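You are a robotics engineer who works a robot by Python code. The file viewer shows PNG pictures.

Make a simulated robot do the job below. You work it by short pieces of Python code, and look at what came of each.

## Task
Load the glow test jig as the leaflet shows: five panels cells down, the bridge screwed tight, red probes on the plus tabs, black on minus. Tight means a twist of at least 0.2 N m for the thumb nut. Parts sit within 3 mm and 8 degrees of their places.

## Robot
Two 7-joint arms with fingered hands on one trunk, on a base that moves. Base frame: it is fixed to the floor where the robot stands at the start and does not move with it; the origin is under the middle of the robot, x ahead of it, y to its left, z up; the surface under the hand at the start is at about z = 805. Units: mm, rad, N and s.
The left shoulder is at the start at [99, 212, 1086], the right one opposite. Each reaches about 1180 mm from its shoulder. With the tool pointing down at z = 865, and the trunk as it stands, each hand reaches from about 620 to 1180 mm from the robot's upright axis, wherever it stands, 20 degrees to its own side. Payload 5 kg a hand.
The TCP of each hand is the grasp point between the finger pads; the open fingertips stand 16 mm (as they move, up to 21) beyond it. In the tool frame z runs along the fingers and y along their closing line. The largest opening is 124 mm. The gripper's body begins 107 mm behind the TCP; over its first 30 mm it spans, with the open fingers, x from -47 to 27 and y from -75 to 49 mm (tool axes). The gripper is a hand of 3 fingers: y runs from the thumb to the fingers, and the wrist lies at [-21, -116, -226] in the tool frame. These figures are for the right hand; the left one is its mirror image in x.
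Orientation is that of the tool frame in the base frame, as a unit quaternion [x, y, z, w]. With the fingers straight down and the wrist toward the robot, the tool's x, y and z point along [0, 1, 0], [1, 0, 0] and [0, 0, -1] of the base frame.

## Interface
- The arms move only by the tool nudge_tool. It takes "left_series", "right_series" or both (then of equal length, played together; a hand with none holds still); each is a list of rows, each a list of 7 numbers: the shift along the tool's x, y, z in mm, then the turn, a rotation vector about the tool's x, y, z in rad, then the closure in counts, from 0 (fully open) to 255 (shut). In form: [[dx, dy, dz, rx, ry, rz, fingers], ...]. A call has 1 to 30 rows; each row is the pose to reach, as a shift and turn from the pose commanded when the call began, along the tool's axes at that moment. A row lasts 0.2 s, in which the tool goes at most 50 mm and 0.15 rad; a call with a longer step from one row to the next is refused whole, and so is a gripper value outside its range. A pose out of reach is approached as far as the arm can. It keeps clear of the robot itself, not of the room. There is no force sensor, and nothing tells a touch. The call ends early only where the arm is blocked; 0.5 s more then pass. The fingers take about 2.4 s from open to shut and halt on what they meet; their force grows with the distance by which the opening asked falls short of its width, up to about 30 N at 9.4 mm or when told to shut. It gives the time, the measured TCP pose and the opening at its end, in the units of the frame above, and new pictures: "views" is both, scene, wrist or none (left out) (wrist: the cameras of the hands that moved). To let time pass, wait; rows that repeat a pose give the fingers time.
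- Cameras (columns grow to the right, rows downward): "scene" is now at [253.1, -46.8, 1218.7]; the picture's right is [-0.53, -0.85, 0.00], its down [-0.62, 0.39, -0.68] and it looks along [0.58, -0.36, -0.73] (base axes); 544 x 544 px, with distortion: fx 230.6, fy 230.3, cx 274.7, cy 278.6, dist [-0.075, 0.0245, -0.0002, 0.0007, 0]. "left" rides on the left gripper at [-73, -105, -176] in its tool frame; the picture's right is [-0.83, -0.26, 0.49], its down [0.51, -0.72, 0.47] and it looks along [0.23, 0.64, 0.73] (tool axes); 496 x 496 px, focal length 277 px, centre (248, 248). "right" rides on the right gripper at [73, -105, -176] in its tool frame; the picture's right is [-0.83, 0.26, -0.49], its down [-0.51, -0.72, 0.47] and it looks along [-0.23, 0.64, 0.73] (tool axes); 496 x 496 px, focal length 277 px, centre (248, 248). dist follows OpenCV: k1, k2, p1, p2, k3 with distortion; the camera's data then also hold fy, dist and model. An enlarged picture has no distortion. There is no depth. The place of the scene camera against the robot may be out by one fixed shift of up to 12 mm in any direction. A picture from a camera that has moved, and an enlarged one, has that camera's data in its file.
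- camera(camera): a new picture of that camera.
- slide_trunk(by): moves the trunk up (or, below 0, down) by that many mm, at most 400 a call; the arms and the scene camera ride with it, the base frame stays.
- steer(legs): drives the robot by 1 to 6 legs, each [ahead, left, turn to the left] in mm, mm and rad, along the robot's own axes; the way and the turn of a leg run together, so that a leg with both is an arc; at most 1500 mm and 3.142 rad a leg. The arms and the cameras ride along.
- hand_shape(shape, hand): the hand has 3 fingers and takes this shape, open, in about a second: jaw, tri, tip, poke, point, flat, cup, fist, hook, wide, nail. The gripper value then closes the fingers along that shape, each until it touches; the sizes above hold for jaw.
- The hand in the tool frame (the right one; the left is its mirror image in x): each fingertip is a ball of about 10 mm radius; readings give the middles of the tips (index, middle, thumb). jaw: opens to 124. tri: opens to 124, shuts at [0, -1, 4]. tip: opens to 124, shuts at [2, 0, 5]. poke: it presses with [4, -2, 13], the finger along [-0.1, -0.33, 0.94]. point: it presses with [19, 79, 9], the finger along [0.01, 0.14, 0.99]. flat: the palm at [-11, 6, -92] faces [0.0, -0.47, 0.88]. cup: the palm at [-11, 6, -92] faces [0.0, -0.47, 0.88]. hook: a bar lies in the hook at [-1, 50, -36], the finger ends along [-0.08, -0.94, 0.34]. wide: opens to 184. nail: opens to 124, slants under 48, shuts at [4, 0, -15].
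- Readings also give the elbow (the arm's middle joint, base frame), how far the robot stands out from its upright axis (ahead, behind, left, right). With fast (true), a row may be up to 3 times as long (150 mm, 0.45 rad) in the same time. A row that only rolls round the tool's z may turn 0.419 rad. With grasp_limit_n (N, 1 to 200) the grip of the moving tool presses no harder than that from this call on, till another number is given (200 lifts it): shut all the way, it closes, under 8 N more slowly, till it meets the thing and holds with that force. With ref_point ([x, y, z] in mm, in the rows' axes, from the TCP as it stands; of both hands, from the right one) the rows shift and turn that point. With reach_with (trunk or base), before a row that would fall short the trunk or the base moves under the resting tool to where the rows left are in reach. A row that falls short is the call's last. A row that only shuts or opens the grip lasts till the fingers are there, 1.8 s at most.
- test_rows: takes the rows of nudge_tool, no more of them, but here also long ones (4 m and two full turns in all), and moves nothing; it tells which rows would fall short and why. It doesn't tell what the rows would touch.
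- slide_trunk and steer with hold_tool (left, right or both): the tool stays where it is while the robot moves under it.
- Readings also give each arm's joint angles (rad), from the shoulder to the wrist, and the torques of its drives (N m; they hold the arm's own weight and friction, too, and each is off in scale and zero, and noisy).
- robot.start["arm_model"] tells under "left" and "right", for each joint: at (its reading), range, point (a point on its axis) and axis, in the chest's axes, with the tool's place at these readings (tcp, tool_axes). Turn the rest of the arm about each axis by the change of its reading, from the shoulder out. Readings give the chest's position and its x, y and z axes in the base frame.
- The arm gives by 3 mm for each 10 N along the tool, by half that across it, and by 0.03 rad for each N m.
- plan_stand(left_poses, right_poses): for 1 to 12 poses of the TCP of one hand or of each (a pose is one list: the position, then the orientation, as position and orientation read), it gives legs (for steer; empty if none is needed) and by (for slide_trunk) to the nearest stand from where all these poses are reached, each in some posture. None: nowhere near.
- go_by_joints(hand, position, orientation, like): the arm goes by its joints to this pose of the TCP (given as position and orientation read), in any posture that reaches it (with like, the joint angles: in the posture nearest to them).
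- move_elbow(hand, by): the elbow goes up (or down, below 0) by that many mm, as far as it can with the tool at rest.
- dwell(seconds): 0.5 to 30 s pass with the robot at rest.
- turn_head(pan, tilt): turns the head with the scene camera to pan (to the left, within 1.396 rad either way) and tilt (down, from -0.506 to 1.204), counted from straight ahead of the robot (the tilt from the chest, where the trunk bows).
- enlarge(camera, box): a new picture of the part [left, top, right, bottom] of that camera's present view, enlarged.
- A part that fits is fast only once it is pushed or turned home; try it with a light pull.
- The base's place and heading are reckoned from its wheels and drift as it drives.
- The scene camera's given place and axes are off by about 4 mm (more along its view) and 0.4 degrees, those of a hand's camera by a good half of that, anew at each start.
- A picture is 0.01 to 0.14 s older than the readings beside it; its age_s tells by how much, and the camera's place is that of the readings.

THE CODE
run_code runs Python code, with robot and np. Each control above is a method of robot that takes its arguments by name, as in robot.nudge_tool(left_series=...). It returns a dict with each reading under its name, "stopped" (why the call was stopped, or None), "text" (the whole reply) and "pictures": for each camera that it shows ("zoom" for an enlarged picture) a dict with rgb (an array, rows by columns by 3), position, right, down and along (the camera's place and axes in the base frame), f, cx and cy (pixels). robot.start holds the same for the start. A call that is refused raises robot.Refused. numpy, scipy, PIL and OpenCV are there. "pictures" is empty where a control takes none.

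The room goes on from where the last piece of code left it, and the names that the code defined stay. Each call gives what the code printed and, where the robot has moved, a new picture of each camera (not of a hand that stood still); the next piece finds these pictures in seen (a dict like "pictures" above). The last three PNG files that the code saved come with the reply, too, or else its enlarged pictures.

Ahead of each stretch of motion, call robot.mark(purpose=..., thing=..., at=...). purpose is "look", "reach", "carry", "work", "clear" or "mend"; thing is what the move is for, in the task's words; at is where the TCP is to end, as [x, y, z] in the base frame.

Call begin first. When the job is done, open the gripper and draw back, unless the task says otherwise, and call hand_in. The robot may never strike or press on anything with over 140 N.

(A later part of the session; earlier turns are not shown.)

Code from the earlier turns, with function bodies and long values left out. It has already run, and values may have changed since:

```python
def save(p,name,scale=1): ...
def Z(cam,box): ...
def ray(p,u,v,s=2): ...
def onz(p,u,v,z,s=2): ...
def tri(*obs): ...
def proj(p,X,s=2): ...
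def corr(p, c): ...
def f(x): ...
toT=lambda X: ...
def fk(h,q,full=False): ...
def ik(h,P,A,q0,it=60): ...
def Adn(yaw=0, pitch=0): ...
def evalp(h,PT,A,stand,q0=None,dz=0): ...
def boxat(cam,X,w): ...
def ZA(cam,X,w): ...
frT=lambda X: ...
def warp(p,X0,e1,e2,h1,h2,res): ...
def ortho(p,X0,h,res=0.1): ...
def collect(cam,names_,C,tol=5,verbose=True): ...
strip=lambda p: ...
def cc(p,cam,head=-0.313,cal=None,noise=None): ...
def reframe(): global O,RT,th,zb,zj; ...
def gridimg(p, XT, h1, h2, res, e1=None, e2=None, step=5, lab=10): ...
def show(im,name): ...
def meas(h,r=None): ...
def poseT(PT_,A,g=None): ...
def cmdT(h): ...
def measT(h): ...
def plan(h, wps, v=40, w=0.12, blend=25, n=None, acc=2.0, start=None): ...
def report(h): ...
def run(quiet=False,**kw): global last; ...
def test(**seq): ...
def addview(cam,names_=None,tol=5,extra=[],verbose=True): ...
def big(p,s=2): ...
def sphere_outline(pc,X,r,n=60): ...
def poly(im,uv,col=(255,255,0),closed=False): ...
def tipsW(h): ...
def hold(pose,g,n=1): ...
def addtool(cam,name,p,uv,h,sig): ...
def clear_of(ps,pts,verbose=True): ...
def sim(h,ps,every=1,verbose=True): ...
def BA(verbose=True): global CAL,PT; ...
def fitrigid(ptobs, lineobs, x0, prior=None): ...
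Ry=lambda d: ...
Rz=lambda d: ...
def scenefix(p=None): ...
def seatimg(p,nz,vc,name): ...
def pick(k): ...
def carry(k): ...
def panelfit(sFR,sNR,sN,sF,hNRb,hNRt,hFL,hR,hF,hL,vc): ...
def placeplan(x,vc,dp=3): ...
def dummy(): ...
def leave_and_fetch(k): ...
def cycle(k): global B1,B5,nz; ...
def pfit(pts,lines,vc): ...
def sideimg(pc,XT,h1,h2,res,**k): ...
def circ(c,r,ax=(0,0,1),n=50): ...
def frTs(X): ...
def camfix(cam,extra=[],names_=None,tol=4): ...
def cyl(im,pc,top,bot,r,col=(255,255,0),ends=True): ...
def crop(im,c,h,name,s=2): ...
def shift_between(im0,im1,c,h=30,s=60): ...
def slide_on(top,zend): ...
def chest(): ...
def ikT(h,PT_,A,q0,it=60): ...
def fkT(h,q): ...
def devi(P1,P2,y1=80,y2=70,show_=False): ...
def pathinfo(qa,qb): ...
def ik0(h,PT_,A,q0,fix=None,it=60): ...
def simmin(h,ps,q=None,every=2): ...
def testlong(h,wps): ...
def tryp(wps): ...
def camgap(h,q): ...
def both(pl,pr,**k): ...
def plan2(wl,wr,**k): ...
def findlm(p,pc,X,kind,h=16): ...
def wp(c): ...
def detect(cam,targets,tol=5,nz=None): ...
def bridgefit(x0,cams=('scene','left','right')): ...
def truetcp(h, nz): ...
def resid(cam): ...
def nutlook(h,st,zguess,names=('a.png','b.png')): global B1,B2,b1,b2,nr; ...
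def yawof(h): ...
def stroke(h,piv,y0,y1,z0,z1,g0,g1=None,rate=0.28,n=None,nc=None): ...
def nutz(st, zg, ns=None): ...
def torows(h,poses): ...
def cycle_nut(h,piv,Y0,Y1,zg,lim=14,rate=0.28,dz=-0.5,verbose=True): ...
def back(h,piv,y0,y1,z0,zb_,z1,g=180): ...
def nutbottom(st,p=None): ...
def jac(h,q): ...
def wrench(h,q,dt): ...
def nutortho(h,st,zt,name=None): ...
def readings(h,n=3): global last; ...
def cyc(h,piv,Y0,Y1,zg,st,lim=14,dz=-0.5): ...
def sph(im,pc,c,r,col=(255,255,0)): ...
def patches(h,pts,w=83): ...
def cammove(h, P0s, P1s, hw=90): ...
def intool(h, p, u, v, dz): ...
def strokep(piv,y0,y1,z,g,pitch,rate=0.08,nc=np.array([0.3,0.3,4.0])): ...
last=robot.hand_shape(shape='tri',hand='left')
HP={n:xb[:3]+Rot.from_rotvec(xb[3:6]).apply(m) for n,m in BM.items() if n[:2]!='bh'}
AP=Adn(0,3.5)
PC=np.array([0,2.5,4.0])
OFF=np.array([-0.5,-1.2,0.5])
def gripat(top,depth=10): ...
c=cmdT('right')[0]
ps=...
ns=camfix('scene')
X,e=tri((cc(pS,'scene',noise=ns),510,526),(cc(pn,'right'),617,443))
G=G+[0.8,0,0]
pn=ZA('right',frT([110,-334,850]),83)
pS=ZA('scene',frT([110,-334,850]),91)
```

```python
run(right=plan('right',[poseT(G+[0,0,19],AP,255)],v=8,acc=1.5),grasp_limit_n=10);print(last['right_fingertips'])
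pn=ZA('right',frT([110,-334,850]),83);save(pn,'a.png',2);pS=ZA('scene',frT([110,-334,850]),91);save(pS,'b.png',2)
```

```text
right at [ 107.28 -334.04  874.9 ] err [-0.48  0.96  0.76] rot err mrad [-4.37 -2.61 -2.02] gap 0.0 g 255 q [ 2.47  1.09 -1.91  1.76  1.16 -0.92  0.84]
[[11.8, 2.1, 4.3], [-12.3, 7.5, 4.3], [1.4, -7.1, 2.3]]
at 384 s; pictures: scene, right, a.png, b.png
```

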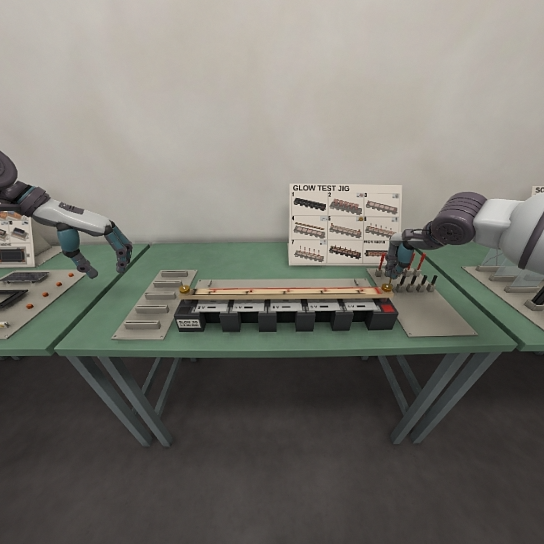

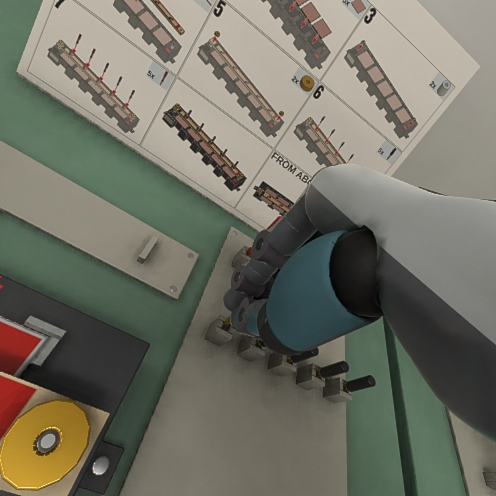

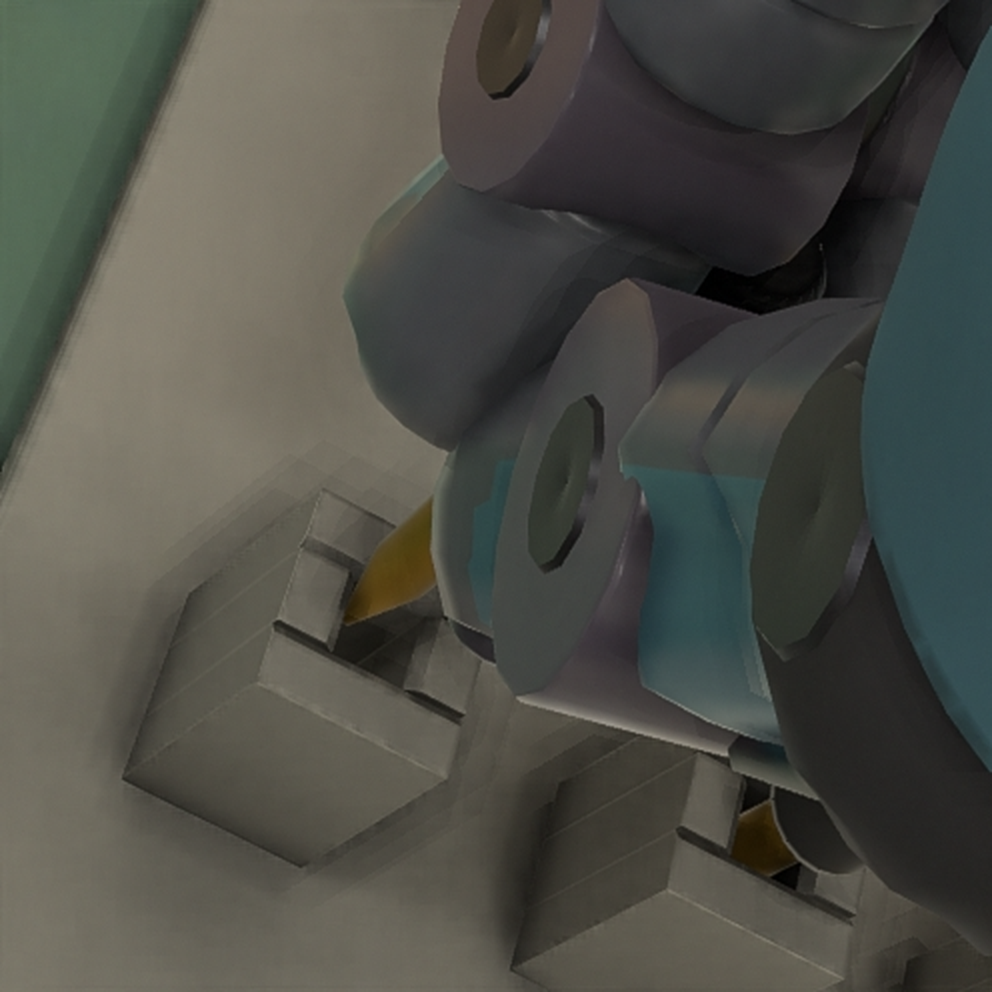

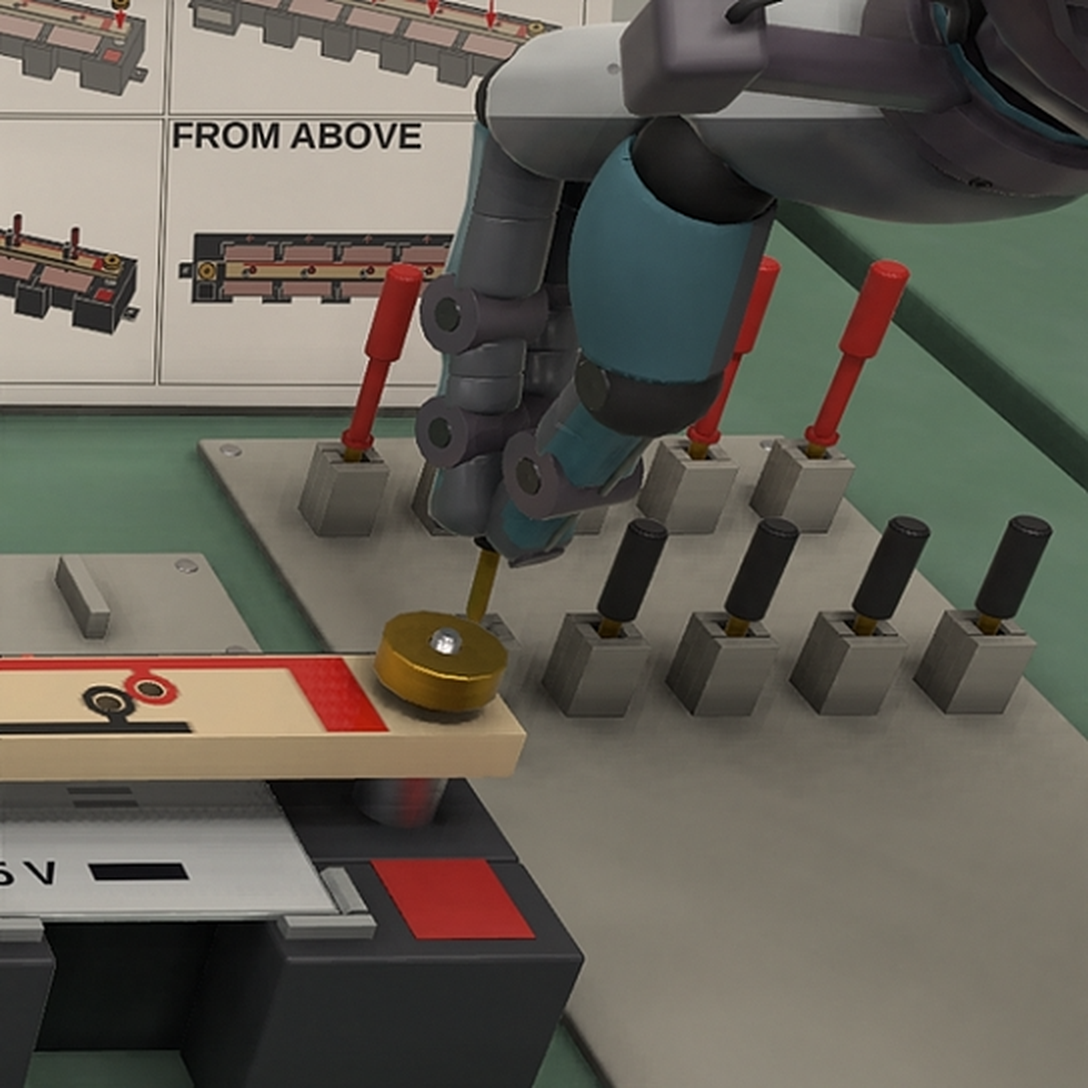

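```python
H=HP['b1'];T1=np.array([H[0]-4.0,H[1]-1.0,948])
ps=plan('right',[poseT(G+[0,0,50],AP,255)+(18,),poseT([70,-240,962],AP,255)+(35,),poseT([T1[0]+6,T1[1]-50,962],AP,255)+(42,),poseT(T1+[0,0,6],AP,255)+(22,),poseT(T1,AP,255)+(8,)])
test(right=ps)
run(right=ps,grasp_limit_n=10);print(last['right_fingertips'],toT(last['right_elbow']))
def look3(X):
    global VS,VR,VL
    VS=ZA('scene',frT(X),91);VR=ZA('right',frT(X),83);VL=ZA('left',frT(X),83)
look3(H+[0,0,12]);save(VS,'a.png',2);save(VR,'b.png',2);save(VL,'c.png',2)
```

```text
every row is in reach
right fingertips at the last pose, as now bent (base frame): [[644.0, -131.0, 944.0], [642.0, -155.0, 945.0], [632.0, -138.0, 945.0]]
right at [ -6.17 194.23 948.4 ] err [0.02 0.54 0.4 ] rot err mrad [-3.98  4.61 -4.8 ] gap 0.0 g 255 q [ 2.54  0.24 -1.77  1.83  1.15 -1.4   1.65]
[[11.0, 3.0, 3.8], [-12.8, 5.8, 4.6], [0.2, -4.2, 2.3]] [-193.78 -257.49 1238.4 ]
at 388 s; pictures: scene, right, a.png, b.png, c.png
```

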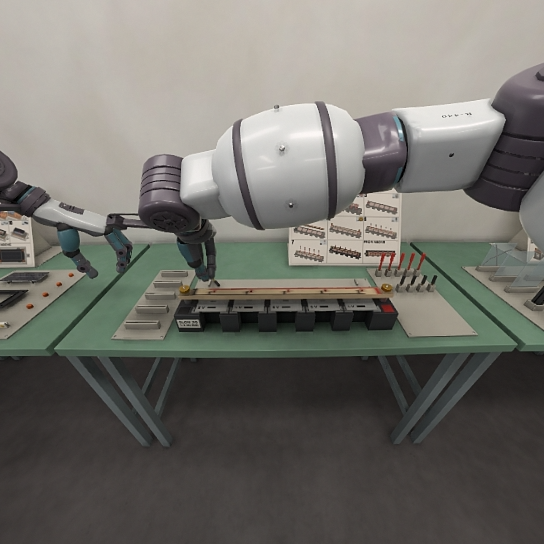

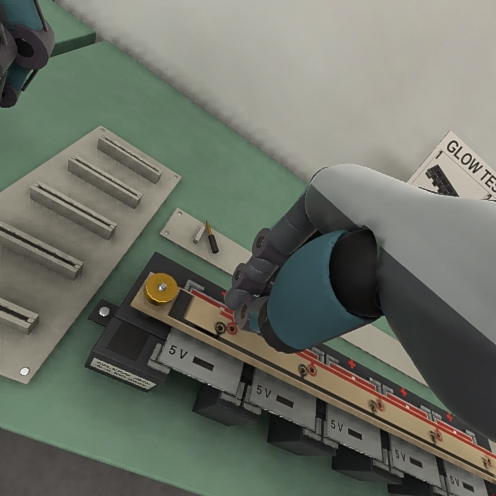

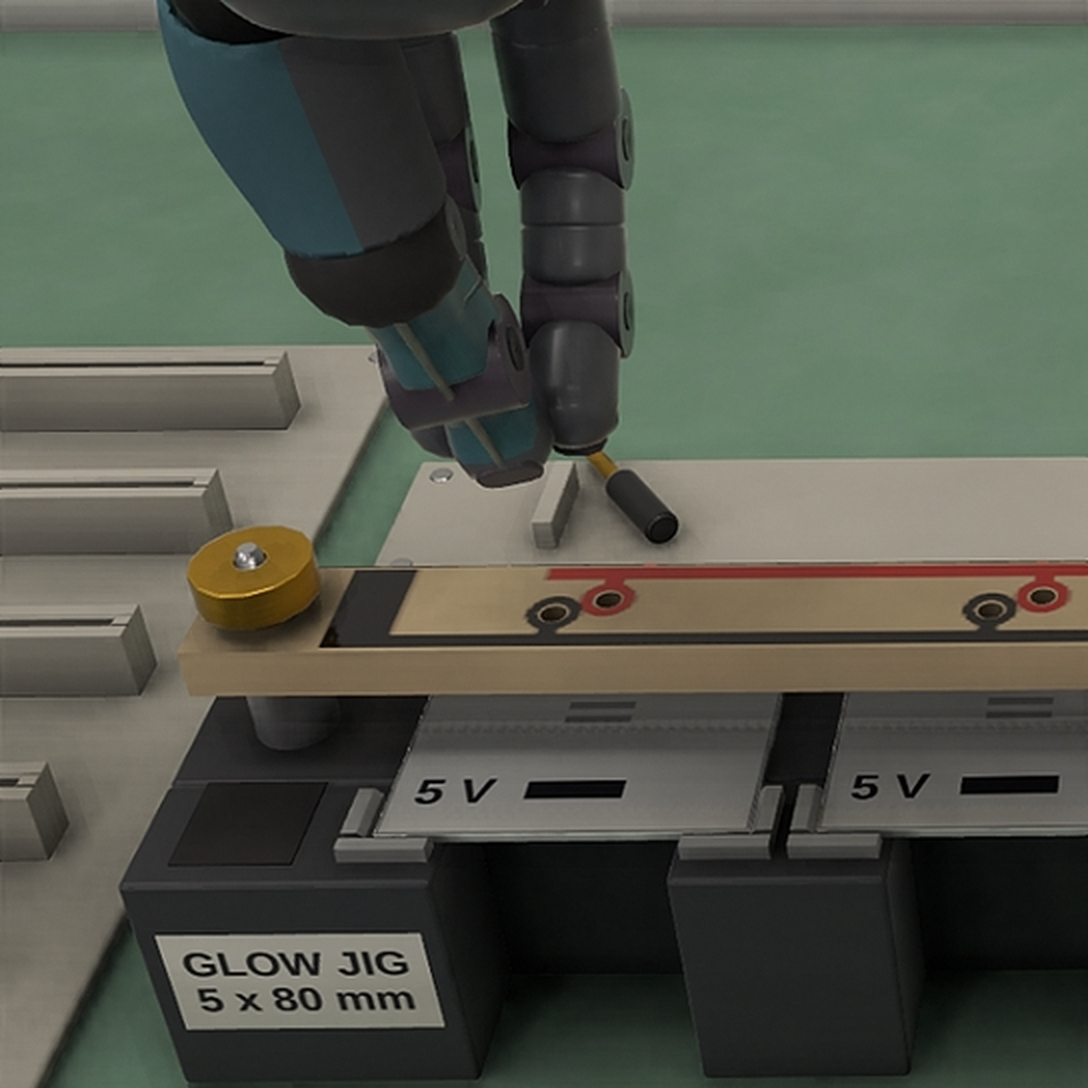

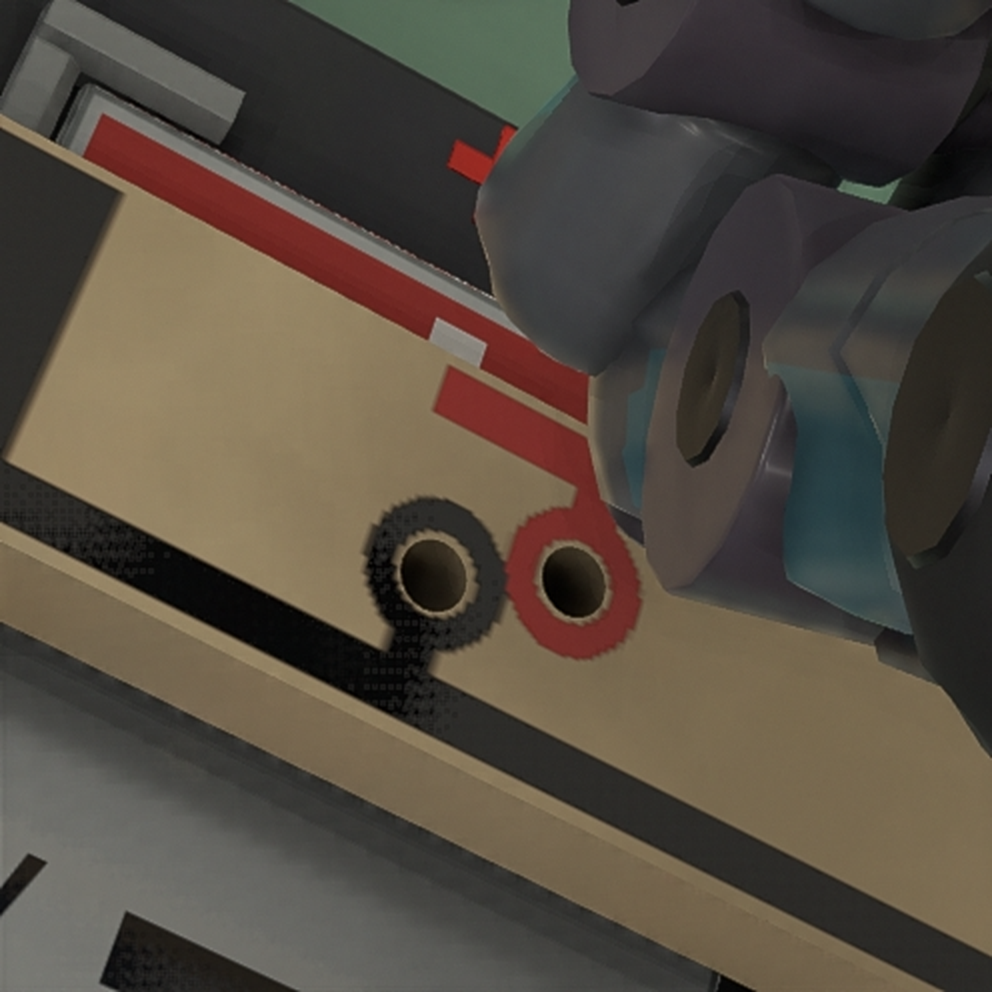

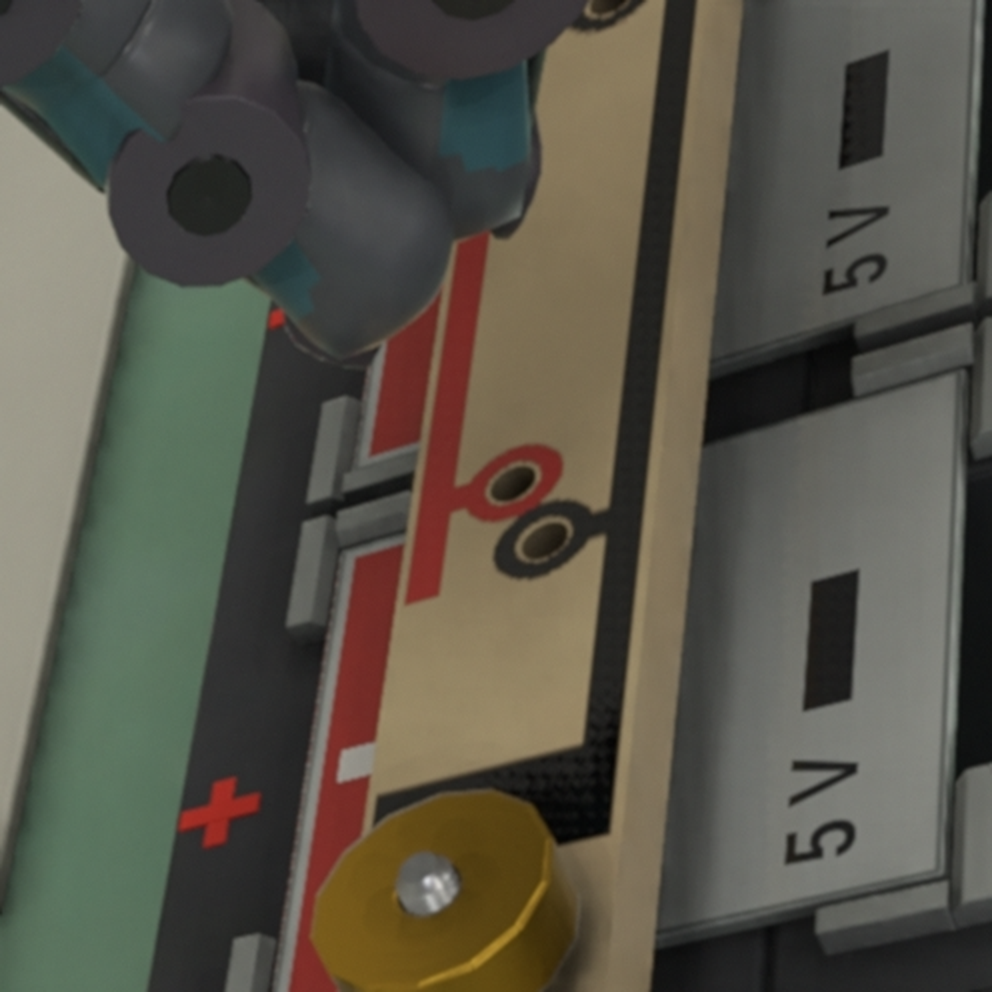

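```python
X0=toT(onz(cc(VS,'scene'),640,505,809));print(X0)
VS=ZA('scene',frT(X0),91);VR=ZA('right',frT(X0),83);VL=ZA('left',frT(X0),83)
save(VS,'a.png',2);save(VR,'b.png',2);save(VL,'c.png',2)
```

```text
[154.49 218.93 809.  ]
at 388 s; pictures: a.png, b.png, c.png
```

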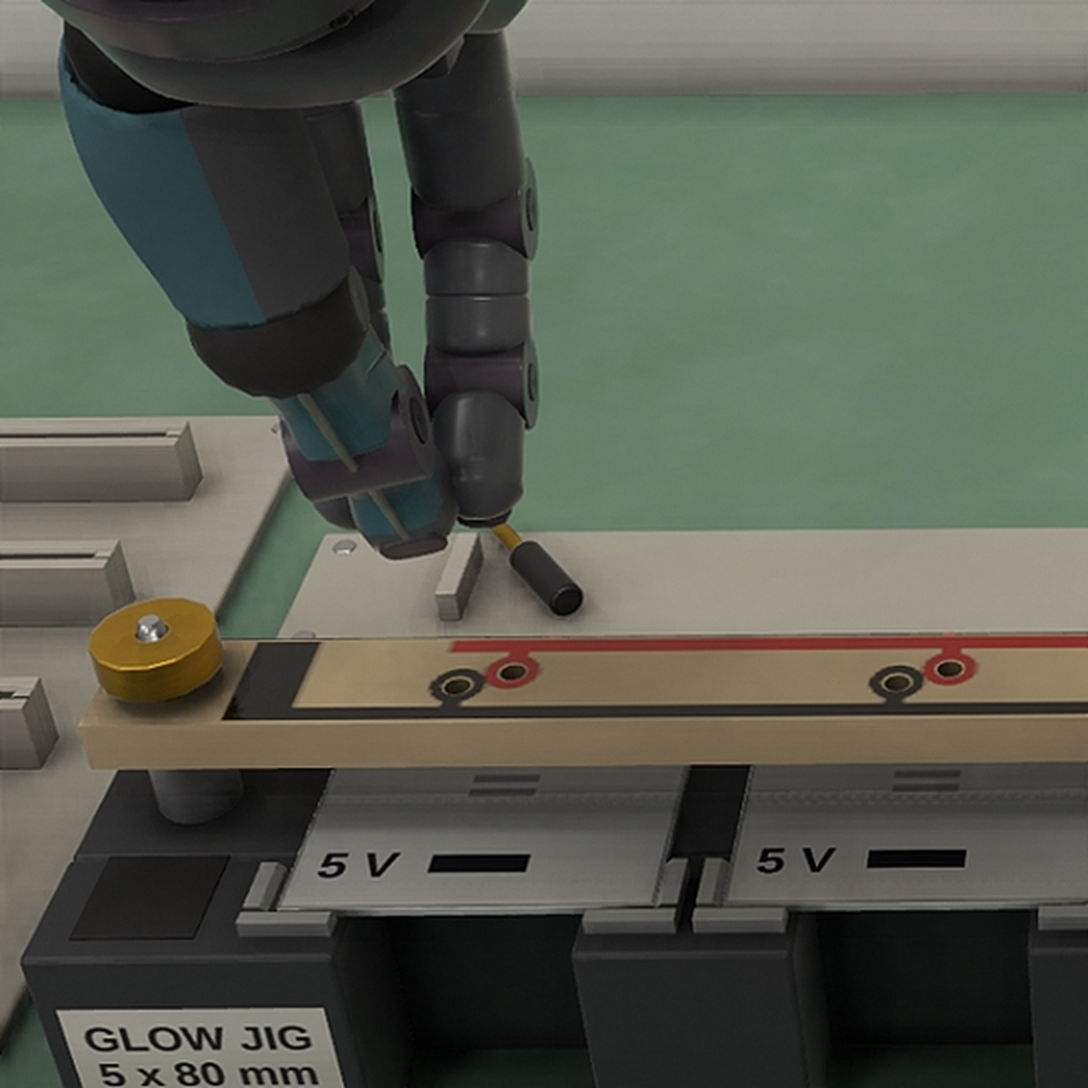

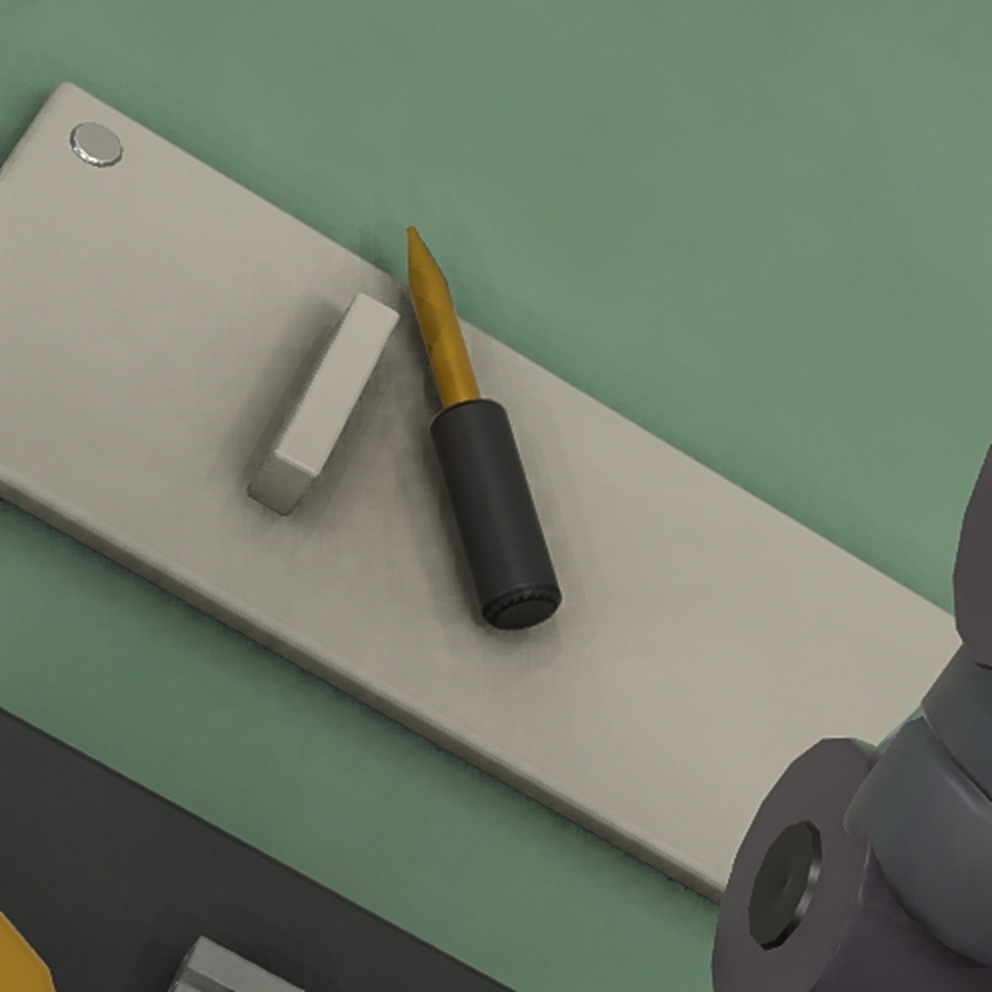

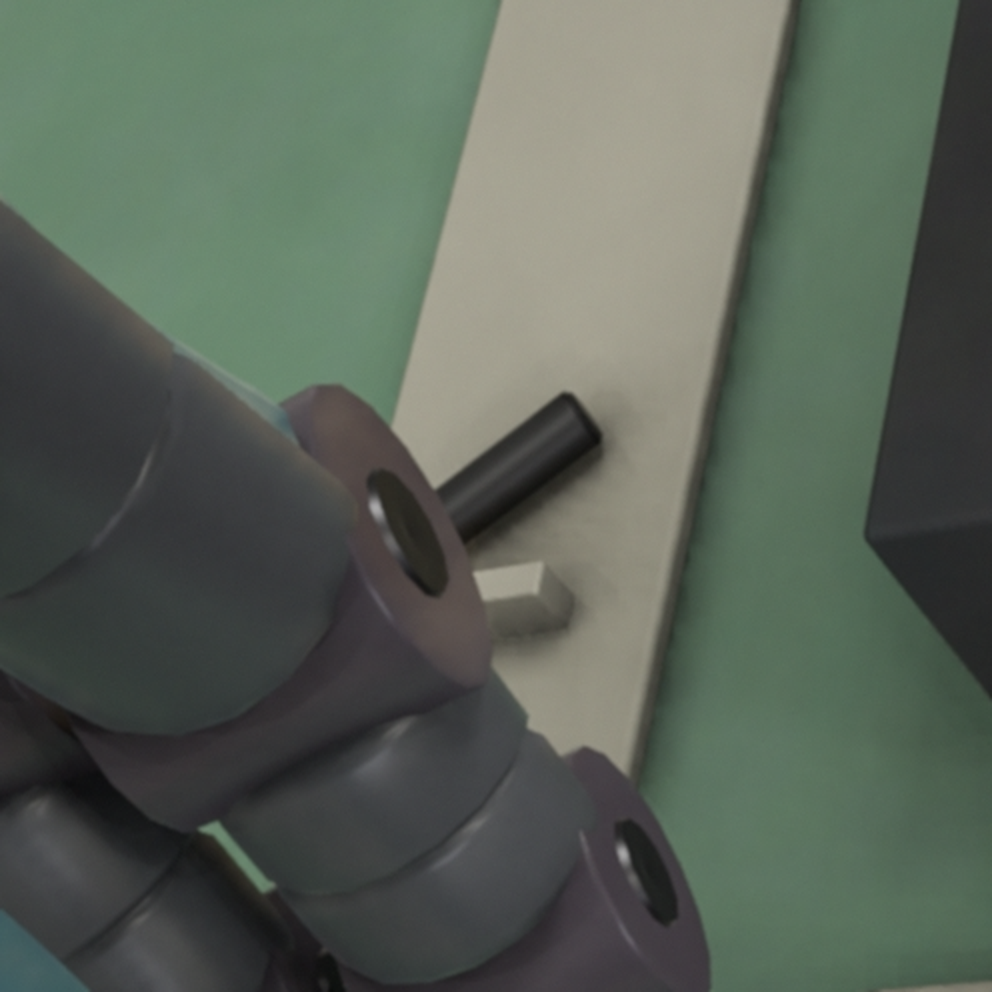

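```python
ns=camfix('scene');nr=camfix('right');nl=camfix('left')
cs,cr,cl=cc(VS,'scene',noise=ns),cc(VR,'right',noise=nr),cc(VL,'left',noise=nl)
X,e=tri((cs,567,599),(cr,523,611),(cl,586,416));print('butt',toT(X),e)
for nm,uv,z in(('butt',(523,611),808.6),('neck',(466,418),808.6),('tip',(411,227),808.6),('blkA',(358,294),814),('blkB',(400,315),814),('blkC',(319,476),814),('blkD',(276,455),814),('foot',(290,516),804.2)): print(nm,toT(onz(cr,*uv,z)))
X,e=tri((cs,457,596),(cr,319,476),(cl,541,563));print('blkC',toT(X),e)
X,e=tri((cs,343,547),(cr,96,143));print('screw',toT(X),e)
print(toT(last['chest position']),last['left_joint angles'])
```

```text
scene 6 lm; nz [-0.01  0.08 -0.16 -0.32 -0.45 -0.05] max res 1.0
right 8 lm; nz [ 0.44  0.41  0.56 -0.07 -1.69  0.07] max res 1.4
left 6 lm; nz [ 0.2   1.66 -0.81  0.49  0.37 -0.61] max res 3.3
butt [141.23 210.43 809.66] [0.6  0.18 0.47]
butt [141.91 210.2  808.6 ]
neck [164.35 226.53 808.6 ]
tip [187.99 243.48 808.6 ]
blkA [167.91 245.83 814.  ]
blkB [168.53 240.12 814.  ]
blkC [139.45 239.91 814.  ]
blkD [138.9  245.45 814.  ]
foot [140.1  239.82 804.2 ]
blkC [140.24 239.84 812.79] [0.31 0.19 0.13]
screw [175.54 282.03 804.81] [0.09 0.09]
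[-655.72   35.17 1099.2 ] [2.543, 1.243, -1.787, 1.646, 2.093, -1.164, -0.714]
at 388 s; pictures: 2048_zoom.png, 2049_zoom.png, 2050_zoom.png
```

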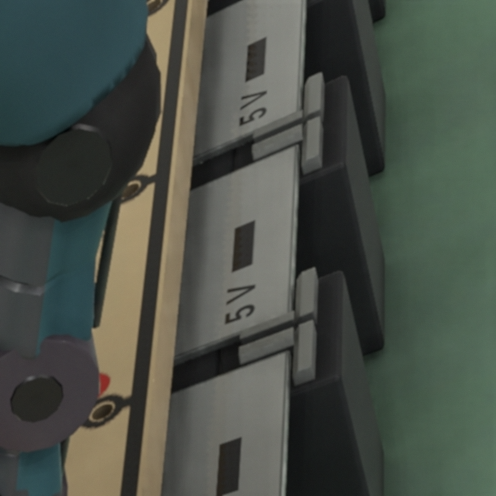

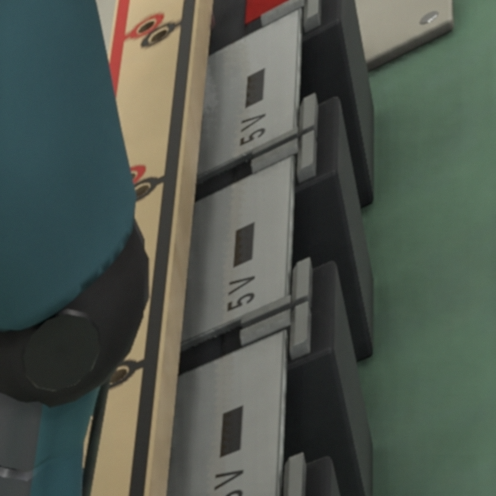

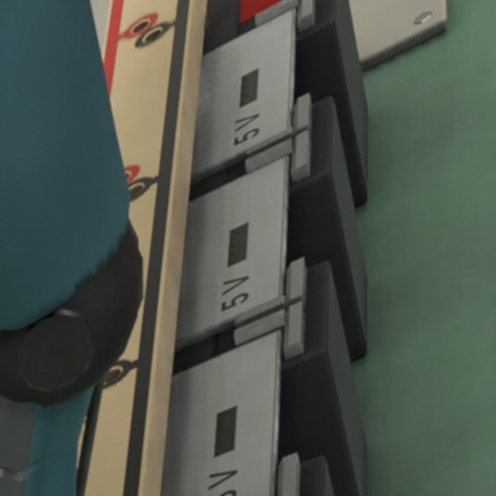

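```python
Bt=np.array([141.9,210.1,808.7]);Tp=np.array([188.0,243.5,808.7]);ax=(Tp-Bt)/np.linalg.norm(Tp-Bt);print(np.linalg.norm(Tp-Bt),ax)
def probe_ov(pc,Bt,ax,red=False,col=(255,255,0),im=None):
    im=big(pc) if im is None else im;L0=58.6 if red else 28
    cyl(im,pc,Bt+0.6*ax,Bt+28*ax,4.5,col);cyl(im,pc,Bt+L0*ax,Bt+(L0+20)*ax,2.5,col,ends=False);poly(im,proj(pc,frTs(circ(Bt+(L0+29)*ax,0.6,ax))),col);return im
for pc,nm,h in((cs,'a.png',120),(cr,'b.png',240),(cl,'c.png',160)):
    crop(probe_ov(pc,Bt,ax),proj(pc,frT(Bt+24*ax)),h,nm,s=480/h)
```

```text
56.927761241770256 [0.81 0.59 0.  ]
a.png origin 412 442 scale 4.0
b.png origin 235 204 scale 2.0
c.png origin 298 352 scale 3.0
at 388 s; pictures: a.png, b.png, c.png
```

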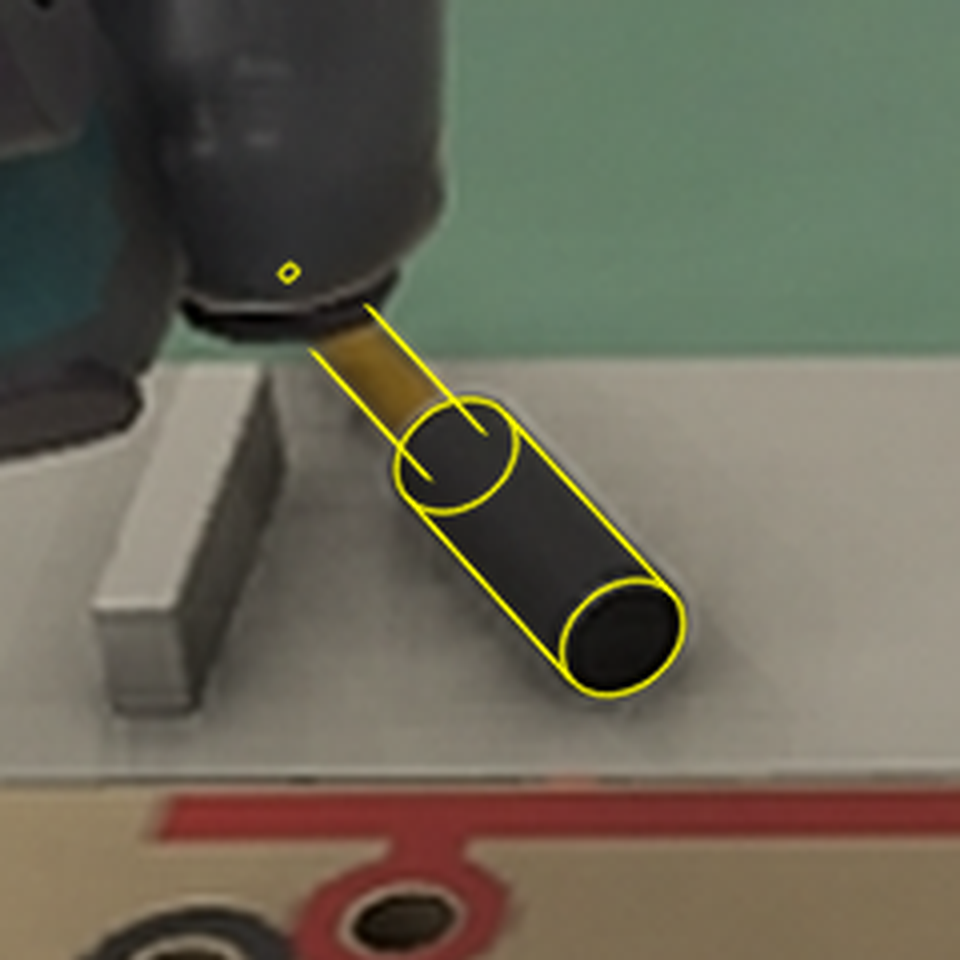

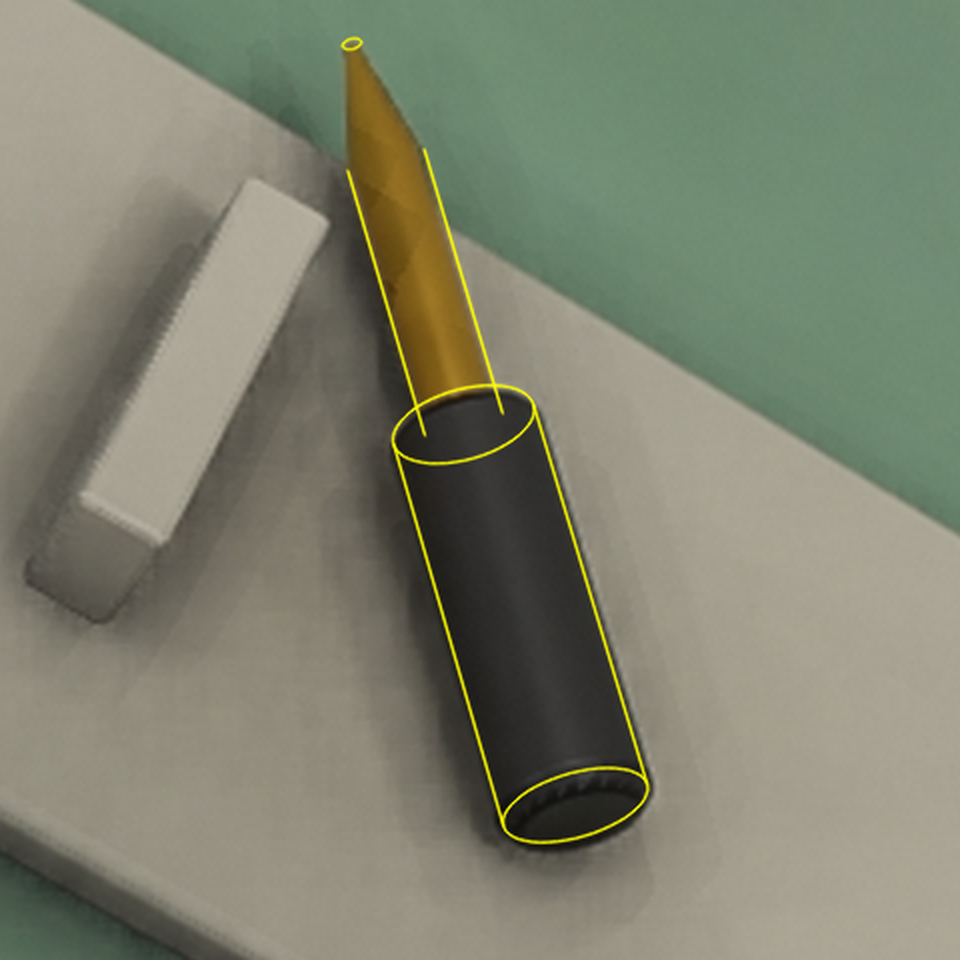

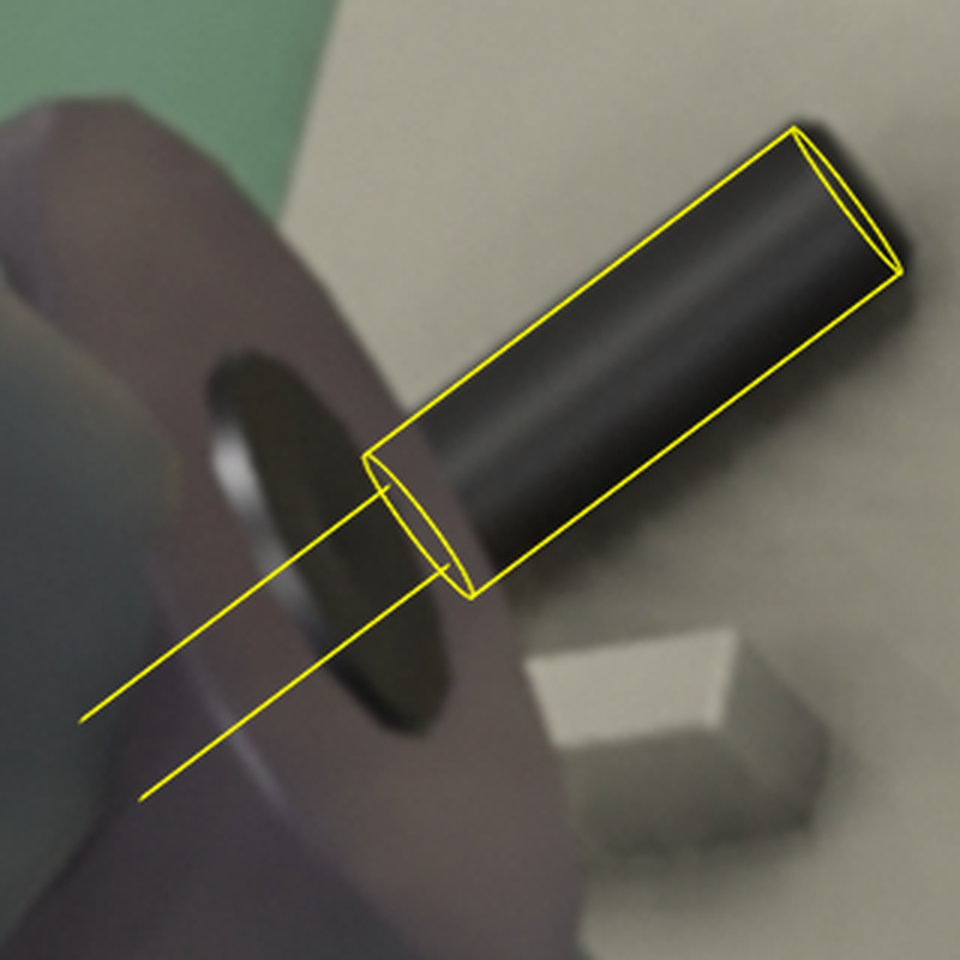

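```python
def Ahor(psi,tilt=0):
    p=np.radians(psi);z=np.array([np.cos(p),np.sin(p),0]);x=np.array([0,0,-1.]);return np.stack([x,np.cross(z,x),z],1)
Bt=np.array([141.6,209.9,808.7]);ax=np.array([0.81,0.587,0]);ax/=np.linalg.norm(ax);ywp=np.degrees(np.arctan2(-ax[0],ax[1]));print(ywp)
Pp=Bt+10*ax;Ap=Adn(ywp)
ps1=plan('left',[poseT([Pp[0],Pp[1],900],Ap,216),poseT([Pp[0],Pp[1],810],Ap,216)])
q1=simmin('left',ps1,every=4)
for psi in(0,-20,-35):
    print('psi',psi)
    ps2=plan('left',[poseT([Pp[0],Pp[1],900],Ap,216),poseT([100,200,990],Adn(-25),216),poseT([0,195,990],Ahor(psi),216),poseT([0,195,915],Ahor(psi),216)],start=list(ps1[-1]))
    simmin('left',ps2,q=q1,every=4)
```

```text
-54.069481066871354
[  5. 433. 963.] [ 2.54  1.23 -1.79  1.64  2.09 -1.15 -0.7 ] 0.0 0.43 [-452.  685. 1144.]
[ 79. 322. 931.] [ 2.48  1.01 -1.82  1.58  2.03 -0.98 -0.54] 0.0 0.49 [-361.  632. 1157.]
[148. 219. 879.] [ 2.4   0.78 -1.85  1.44  1.98 -0.85 -0.42] 0.0 0.57 [-278.  556. 1150.]
[150. 216. 810.] [ 2.32  0.77 -1.87  1.43  1.95 -0.76 -0.44] 0.0 0.65 [-270.  552. 1120.]
psi 0
[150. 216. 820.] [ 2.33  0.77 -1.87  1.43  1.96 -0.77 -0.43] 0.0 0.64 [-271.  553. 1125.]
[131. 210. 934.] [ 2.54  0.8  -1.93  1.56  1.84 -0.82 -0.06] 0.0 0.42 [-296.  565. 1195.]
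[ 94. 200. 990.] [ 2.74  0.86 -2.04  1.8   1.48 -0.8   0.72] 0.0 0.23 [-339.  586. 1246.]
[ 74. 199. 990.] [ 2.65  1.01 -1.98  2.05  0.87 -0.77  1.52] 0.0 0.32 [-378.  634. 1197.]
[ 54. 198. 990.] [ 2.43  1.08 -1.85  2.24  0.32 -1.03  2.19] 0.0 0.27 [-384.  650. 1137.]
[ 35. 197. 990.] [ 2.25  1.   -1.79  2.34 -0.01 -1.47  2.67] 0.0 0.18 [-348.  628. 1093.]
[ 15. 196. 990.] [ 2.09  0.83 -1.72  2.32 -0.16 -1.93  3.  ] 0.2 0.0 [-290.  573. 1043.]
[  0. 195. 953.] [ 1.44  0.61 -1.13  2.23 -0.68 -2.01  2.8 ] 3.7 0.0 [-331.  493.  814.]
[ -0. 195. 915.] [ 1.39  0.62 -1.16  2.19 -0.72 -1.99  2.86] 0.0 0.02 [-346.  495.  800.]
psi -20
[150. 216. 820.] [ 2.33  0.77 -1.87  1.43  1.96 -0.77 -0.43] 0.0 0.64 [-271.  553. 1125.]
[131. 210. 934.] [ 2.54  0.8  -1.93  1.56  1.84 -0.82 -0.05] 0.0 0.42 [-296.  565. 1196.]
[ 93. 200. 990.] [ 2.73  0.86 -2.04  1.8   1.52 -0.79  0.7 ] 0.0 0.24 [-339.  588. 1243.]
[ 71. 199. 990.] [ 2.65  1.04 -1.98  2.03  0.97 -0.68  1.45] 0.0 0.32 [-386.  641. 1192.]
[ 49. 197. 990.] [ 2.39  1.14 -1.8   2.22  0.37 -0.84  2.19] 0.0 0.3 [-408.  666. 1122.]
[ 27. 196. 990.] [ 2.16  1.1  -1.7   2.34 -0.04 -1.21  2.75] 0.0 0.17 [-391.  657. 1073.]
[  6. 195. 990.] [ 1.81  0.95 -1.45  2.38 -0.28 -1.64  3.  ] 5.7 0.0 [-352.  614.  975.]
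[ -0. 195. 915.] [ 1.4   0.85 -1.2   2.3  -0.55 -1.62  3.  ] 1.0 0.0 [-389.  582.  852.]
psi -35
[150. 216. 820.] [ 2.33  0.77 -1.87  1.43  1.96 -0.77 -0.43] 0.0 0.64 [-271.  553. 1125.]
[129. 209. 937.] [ 2.55  0.8  -1.93  1.57  1.83 -0.82 -0.02] 0.0 0.41 [-298.  565. 1199.]
[ 91. 200. 990.] [ 2.72  0.88 -2.03  1.8   1.53 -0.77  0.7 ] 0.0 0.24 [-343.  593. 1238.]
[ 67. 198. 990.] [ 2.63  1.06 -1.98  2.01  1.05 -0.6   1.41] 0.0 0.33 [-394.  648. 1184.]
[ 43. 197. 990.] [ 2.32  1.19 -1.74  2.2   0.38 -0.69  2.23] 0.0 0.31 [-426.  676. 1106.]
[ 19. 196. 990.] [ 2.04  1.17 -1.6   2.34 -0.1  -1.02  2.88] 0.0 0.12 [-422.  673. 1051.]
[  0. 195. 955.] [ 1.4   1.01 -1.09  2.36 -0.4  -1.27  3.  ] 4.8 0.0 [-429.  634.  896.]
[ -0. 195. 915.] [ 1.24  0.97 -1.    2.32 -0.5  -1.21  3.  ] 1.0 0.0 [-451.  623.  856.]
at 388 s; pictures: none, as the robot has not moved
```

```python
print([ (j['range']) for j in robot.start['arm_model']['left']['joints']] if 'joints' in robot.start['arm_model']['left'] else robot.start['arm_model']['left'].keys())
def AhorR(psi):
    p=np.radians(psi);z=np.array([np.cos(p),np.sin(p),0]);x=np.array([0,0,1.]);return np.stack([x,np.cross(z,x),z],1)
Ar=Adn(ywp+180)
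pr1=plan('right',[poseT([Pp[0],Pp[1],930],Adn(100),216),poseT([Pp[0],Pp[1],810],Ar,216)])
qr=simmin('right',pr1,every=4)
for psi in(0,25,45):
    print('psi',psi)
    pr2=plan('right',[poseT([Pp[0],Pp[1],900],Ar,216),poseT([100,200,990],Adn(110),216),poseT([0,195,990],AhorR(psi),216),poseT([0,195,915],AhorR(psi),216)],start=list(pr1[-1]))
    simmin('right',pr2,q=qr,every=4)
print('left, other branch')
for psi in(0,-20,-40):
    for seed in([1.8,0.8,-1.5,2.0,2.5,1.2,0],[1.8,0.8,-1.5,2.0,-2.5,1.2,0],[1.2,0.6,-0.6,2.0,0,1.2,0]):
        print(psi,ikT('left',[0,195,915],Ahor(psi),np.array(seed)))
```

```text
dict_keys(['at', 'range', 'point', 'axis', 'slides', 'tcp', 'tool_axes'])
[ -4. 194. 948.] [ 2.54  0.25 -1.77  1.83  1.14 -1.37  1.62] 0.0 0.43 [-193. -264. 1237.]
[ 35. 200. 943.] [ 2.48  0.32 -1.75  1.73  1.2  -1.07  1.1 ] 0.0 0.48 [-192. -297. 1210.]
[ 76. 205. 938.] [ 2.39  0.33 -1.67  1.52  1.53 -0.89  0.33] 0.0 0.58 [-183. -298. 1169.]
[118. 211. 934.] [ 2.26  0.22 -1.5   1.18  1.88 -1.07 -0.5 ] 0.0 0.62 [-167. -247. 1116.]
[150. 216. 901.] [ 2.19 -0.01 -1.41  0.68  2.03 -1.42 -1.19] 0.0 0.39 [-162. -138. 1089.]
[150. 216. 810.] [ 2.11 -0.15 -1.42  0.41  2.03 -1.6  -1.64] 7.9 0.25 [-174.  -71. 1051.]
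psi 0
[150. 216. 820.] [ 2.15 -0.32 -1.42  0.06  2.03 -1.69 -1.8 ] 10.3 0.03 [-196.    4. 1070.]
[117. 205. 960.] [ 2.38 -0.4  -1.45  0.03  2.02 -1.98 -2.06] 192.8 0.0 [-221.   42. 1167.]
[ 87. 199. 990.] [ 2.37 -0.4  -1.61  0.03  1.89 -2.01 -2.15] 162.9 0.0 [-219.   42. 1157.]
[ 71. 199. 990.] [ 2.17 -0.4  -1.88  0.03  1.62 -2.01 -2.68] 290.9 0.0 [-213.   40. 1061.]
[ 54. 198. 990.] [ 2.2  -0.4  -1.36  0.03  2.1  -2.01 -3.  ] 519.3 0.0 [-213.   41. 1095.]
[ 38. 197. 990.] [ 2.97  1.36 -0.34  0.03  1.47 -2.01 -3.  ] 1504.9 0.0 [-586. -642. 1189.]
[ 21. 196. 990.] [ 2.97  0.99 -0.94  0.03  0.8  -1.8  -3.  ] 1361.6 0.0 [-451. -562. 1301.]
[  5. 195. 990.] [ 2.97  0.5  -1.19  0.03  0.51 -1.22 -3.  ] 1310.4 0.0 [-337. -380. 1398.]
[ -0. 195. 915.] [ 2.97  1.11 -1.29  0.03  0.32 -1.63 -3.  ] 1586.8 0.0 [-472. -590. 1265.]
psi 25
[150. 216. 820.] [ 2.15 -0.31 -1.42  0.06  2.03 -1.69 -1.8 ] 10.4 0.03 [-196.    3. 1070.]
[118. 206. 957.] [ 2.24  0.02 -1.38  0.76  2.08 -1.54 -1.25] 0.0 0.42 [-162. -153. 1115.]
[ 88. 199. 990.] [ 2.17  0.27 -1.3   1.16  2.11 -1.19 -0.83] 0.0 0.67 [-170. -272. 1084.]
[ 73. 199. 990.] [ 2.04  0.46 -1.27  1.47  2.08 -0.74 -0.52] 0.0 0.78 [-201. -359. 1027.]
[ 58. 198. 990.] [ 2.13  0.61 -1.56  1.74  1.83 -0.09  0.08] 0.0 0.77 [-230. -424. 1057.]
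[ 42. 197. 990.] [ 2.44  0.55 -2.08  1.95  2.47  0.72 -0.07] 0.0 0.39 [-224. -400. 1171.]
[ 27. 196. 990.] [ 2.3   0.47 -1.99  2.07  2.72  1.25 -0.11] 0.0 0.14 [-200. -365. 1117.]
[ 12. 196. 990.] [ 2.13  0.32 -1.82  2.07  2.86  1.74 -0.04] 0.3 0.0 [-178. -296. 1045.]
[  0. 195. 954.] [ 1.91  0.19 -1.66  1.98  2.83  2.01  0.02] 2.7 0.0 [-184. -233.  950.]
[ -0. 195. 915.] [ 1.87  0.19 -1.7   1.95  2.79  2.    0.06] 0.0 0.01 [-191. -233.  929.]
psi 45
[150. 216. 820.] [ 2.15 -0.31 -1.42  0.07  2.03 -1.69 -1.8 ] 10.4 0.03 [-196.    3. 1069.]
[118. 206. 957.] [ 2.24  0.02 -1.38  0.76  2.07 -1.54 -1.25] 0.0 0.42 [-162. -152. 1114.]
[ 87. 199. 990.] [ 2.18  0.25 -1.3   1.12  2.13 -1.23 -0.83] 0.0 0.65 [-168. -263. 1085.]
[ 71. 199. 990.] [ 2.04  0.43 -1.26  1.41  2.14 -0.84 -0.52] 0.0 0.72 [-196. -346. 1028.]
[ 54. 198. 990.] [ 2.    0.58 -1.36  1.68  2.04 -0.31 -0.1 ] 0.0 0.82 [-230. -413. 1009.]
[ 38. 197. 990.] [ 2.37  0.6  -1.97  1.91  2.39  0.49  0.09] 0.0 0.47 [-231. -420. 1142.]
[ 21. 196. 990.] [ 2.29  0.54 -1.95  2.07  2.72  1.02  0.04] 0.0 0.14 [-214. -395. 1113.]
[  4. 195. 990.] [ 2.08  0.42 -1.74  2.13  2.86  1.5   0.04] 9.7 0.0 [-194. -342. 1026.]
[ -0. 195. 915.] [ 1.9   0.38 -1.73  2.07  2.77  1.59  0.09] 0.0 0.09 [-205. -321.  948.]
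left, other branch
0 (array([ 0.84,  0.14, -0.51,  2.19,  2.03,  1.39, -0.74]), np.float64(2.9547863125097514e-13), np.float64(0.32291336233078294), array([-507.81,  293.94,  628.31]))
0 (array([ 2.65,  0.2 , -2.57,  2.19, -2.47,  2.01,  1.18]), np.float64(16.740312634327225), np.float64(0.0), array([-198.81,  321.93, 1263.34]))
0 (array([ 0.81,  0.08, -0.46,  2.19,  2.  ,  1.32, -0.77]), np.float64(8.581171161247448e-13), np.float64(0.3229118117029901), array([-521.43,  266.87,  622.68]))
-20 (array([ 1.02,  0.65, -0.74,  2.3 ,  2.47,  1.41, -0.44]), np.float64(5.987414433732682e-13), np.float64(0.20914878440543383), array([-463.88,  516.53,  731.32]))
-20 (array([ 2.67,  0.39, -2.57,  2.31, -2.86,  1.88,  1.03]), np.float64(54.55231404135583), np.float64(0.0), array([-222.7,  408.4, 1263.3]))
-20 (array([ 0.76,  0.28, -0.38,  2.3 ,  2.42,  1.1 , -0.82]), np.float64(3.853773903210855e-13), np.float64(0.20912677167423244), array([-546.83,  363.75,  631.33]))
-40 (array([ 1.5 ,  1.08, -1.3 ,  2.31,  2.65,  1.15,  0.05]), np.float64(7.060762018542029e-13), np.float64(0.19905085192875616), array([-434.2 ,  651.15,  929.91]))
-40 (array([ 1.7 ,  1.12, -1.54,  2.47, -2.86,  1.32,  0.09]), np.float64(408.4361503339756), np.float64(0.0), array([-425.02,  660.74,  972.85]))
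-40 (array([ 0.98,  0.88, -0.67,  2.31,  2.7 ,  0.98, -0.33]), np.float64(5.535157891769717e-13), np.float64(0.15946025228004235), array([-500.49,  600.9 ,  794.77]))
at 388 s; pictures: none, as the robot has not moved
```

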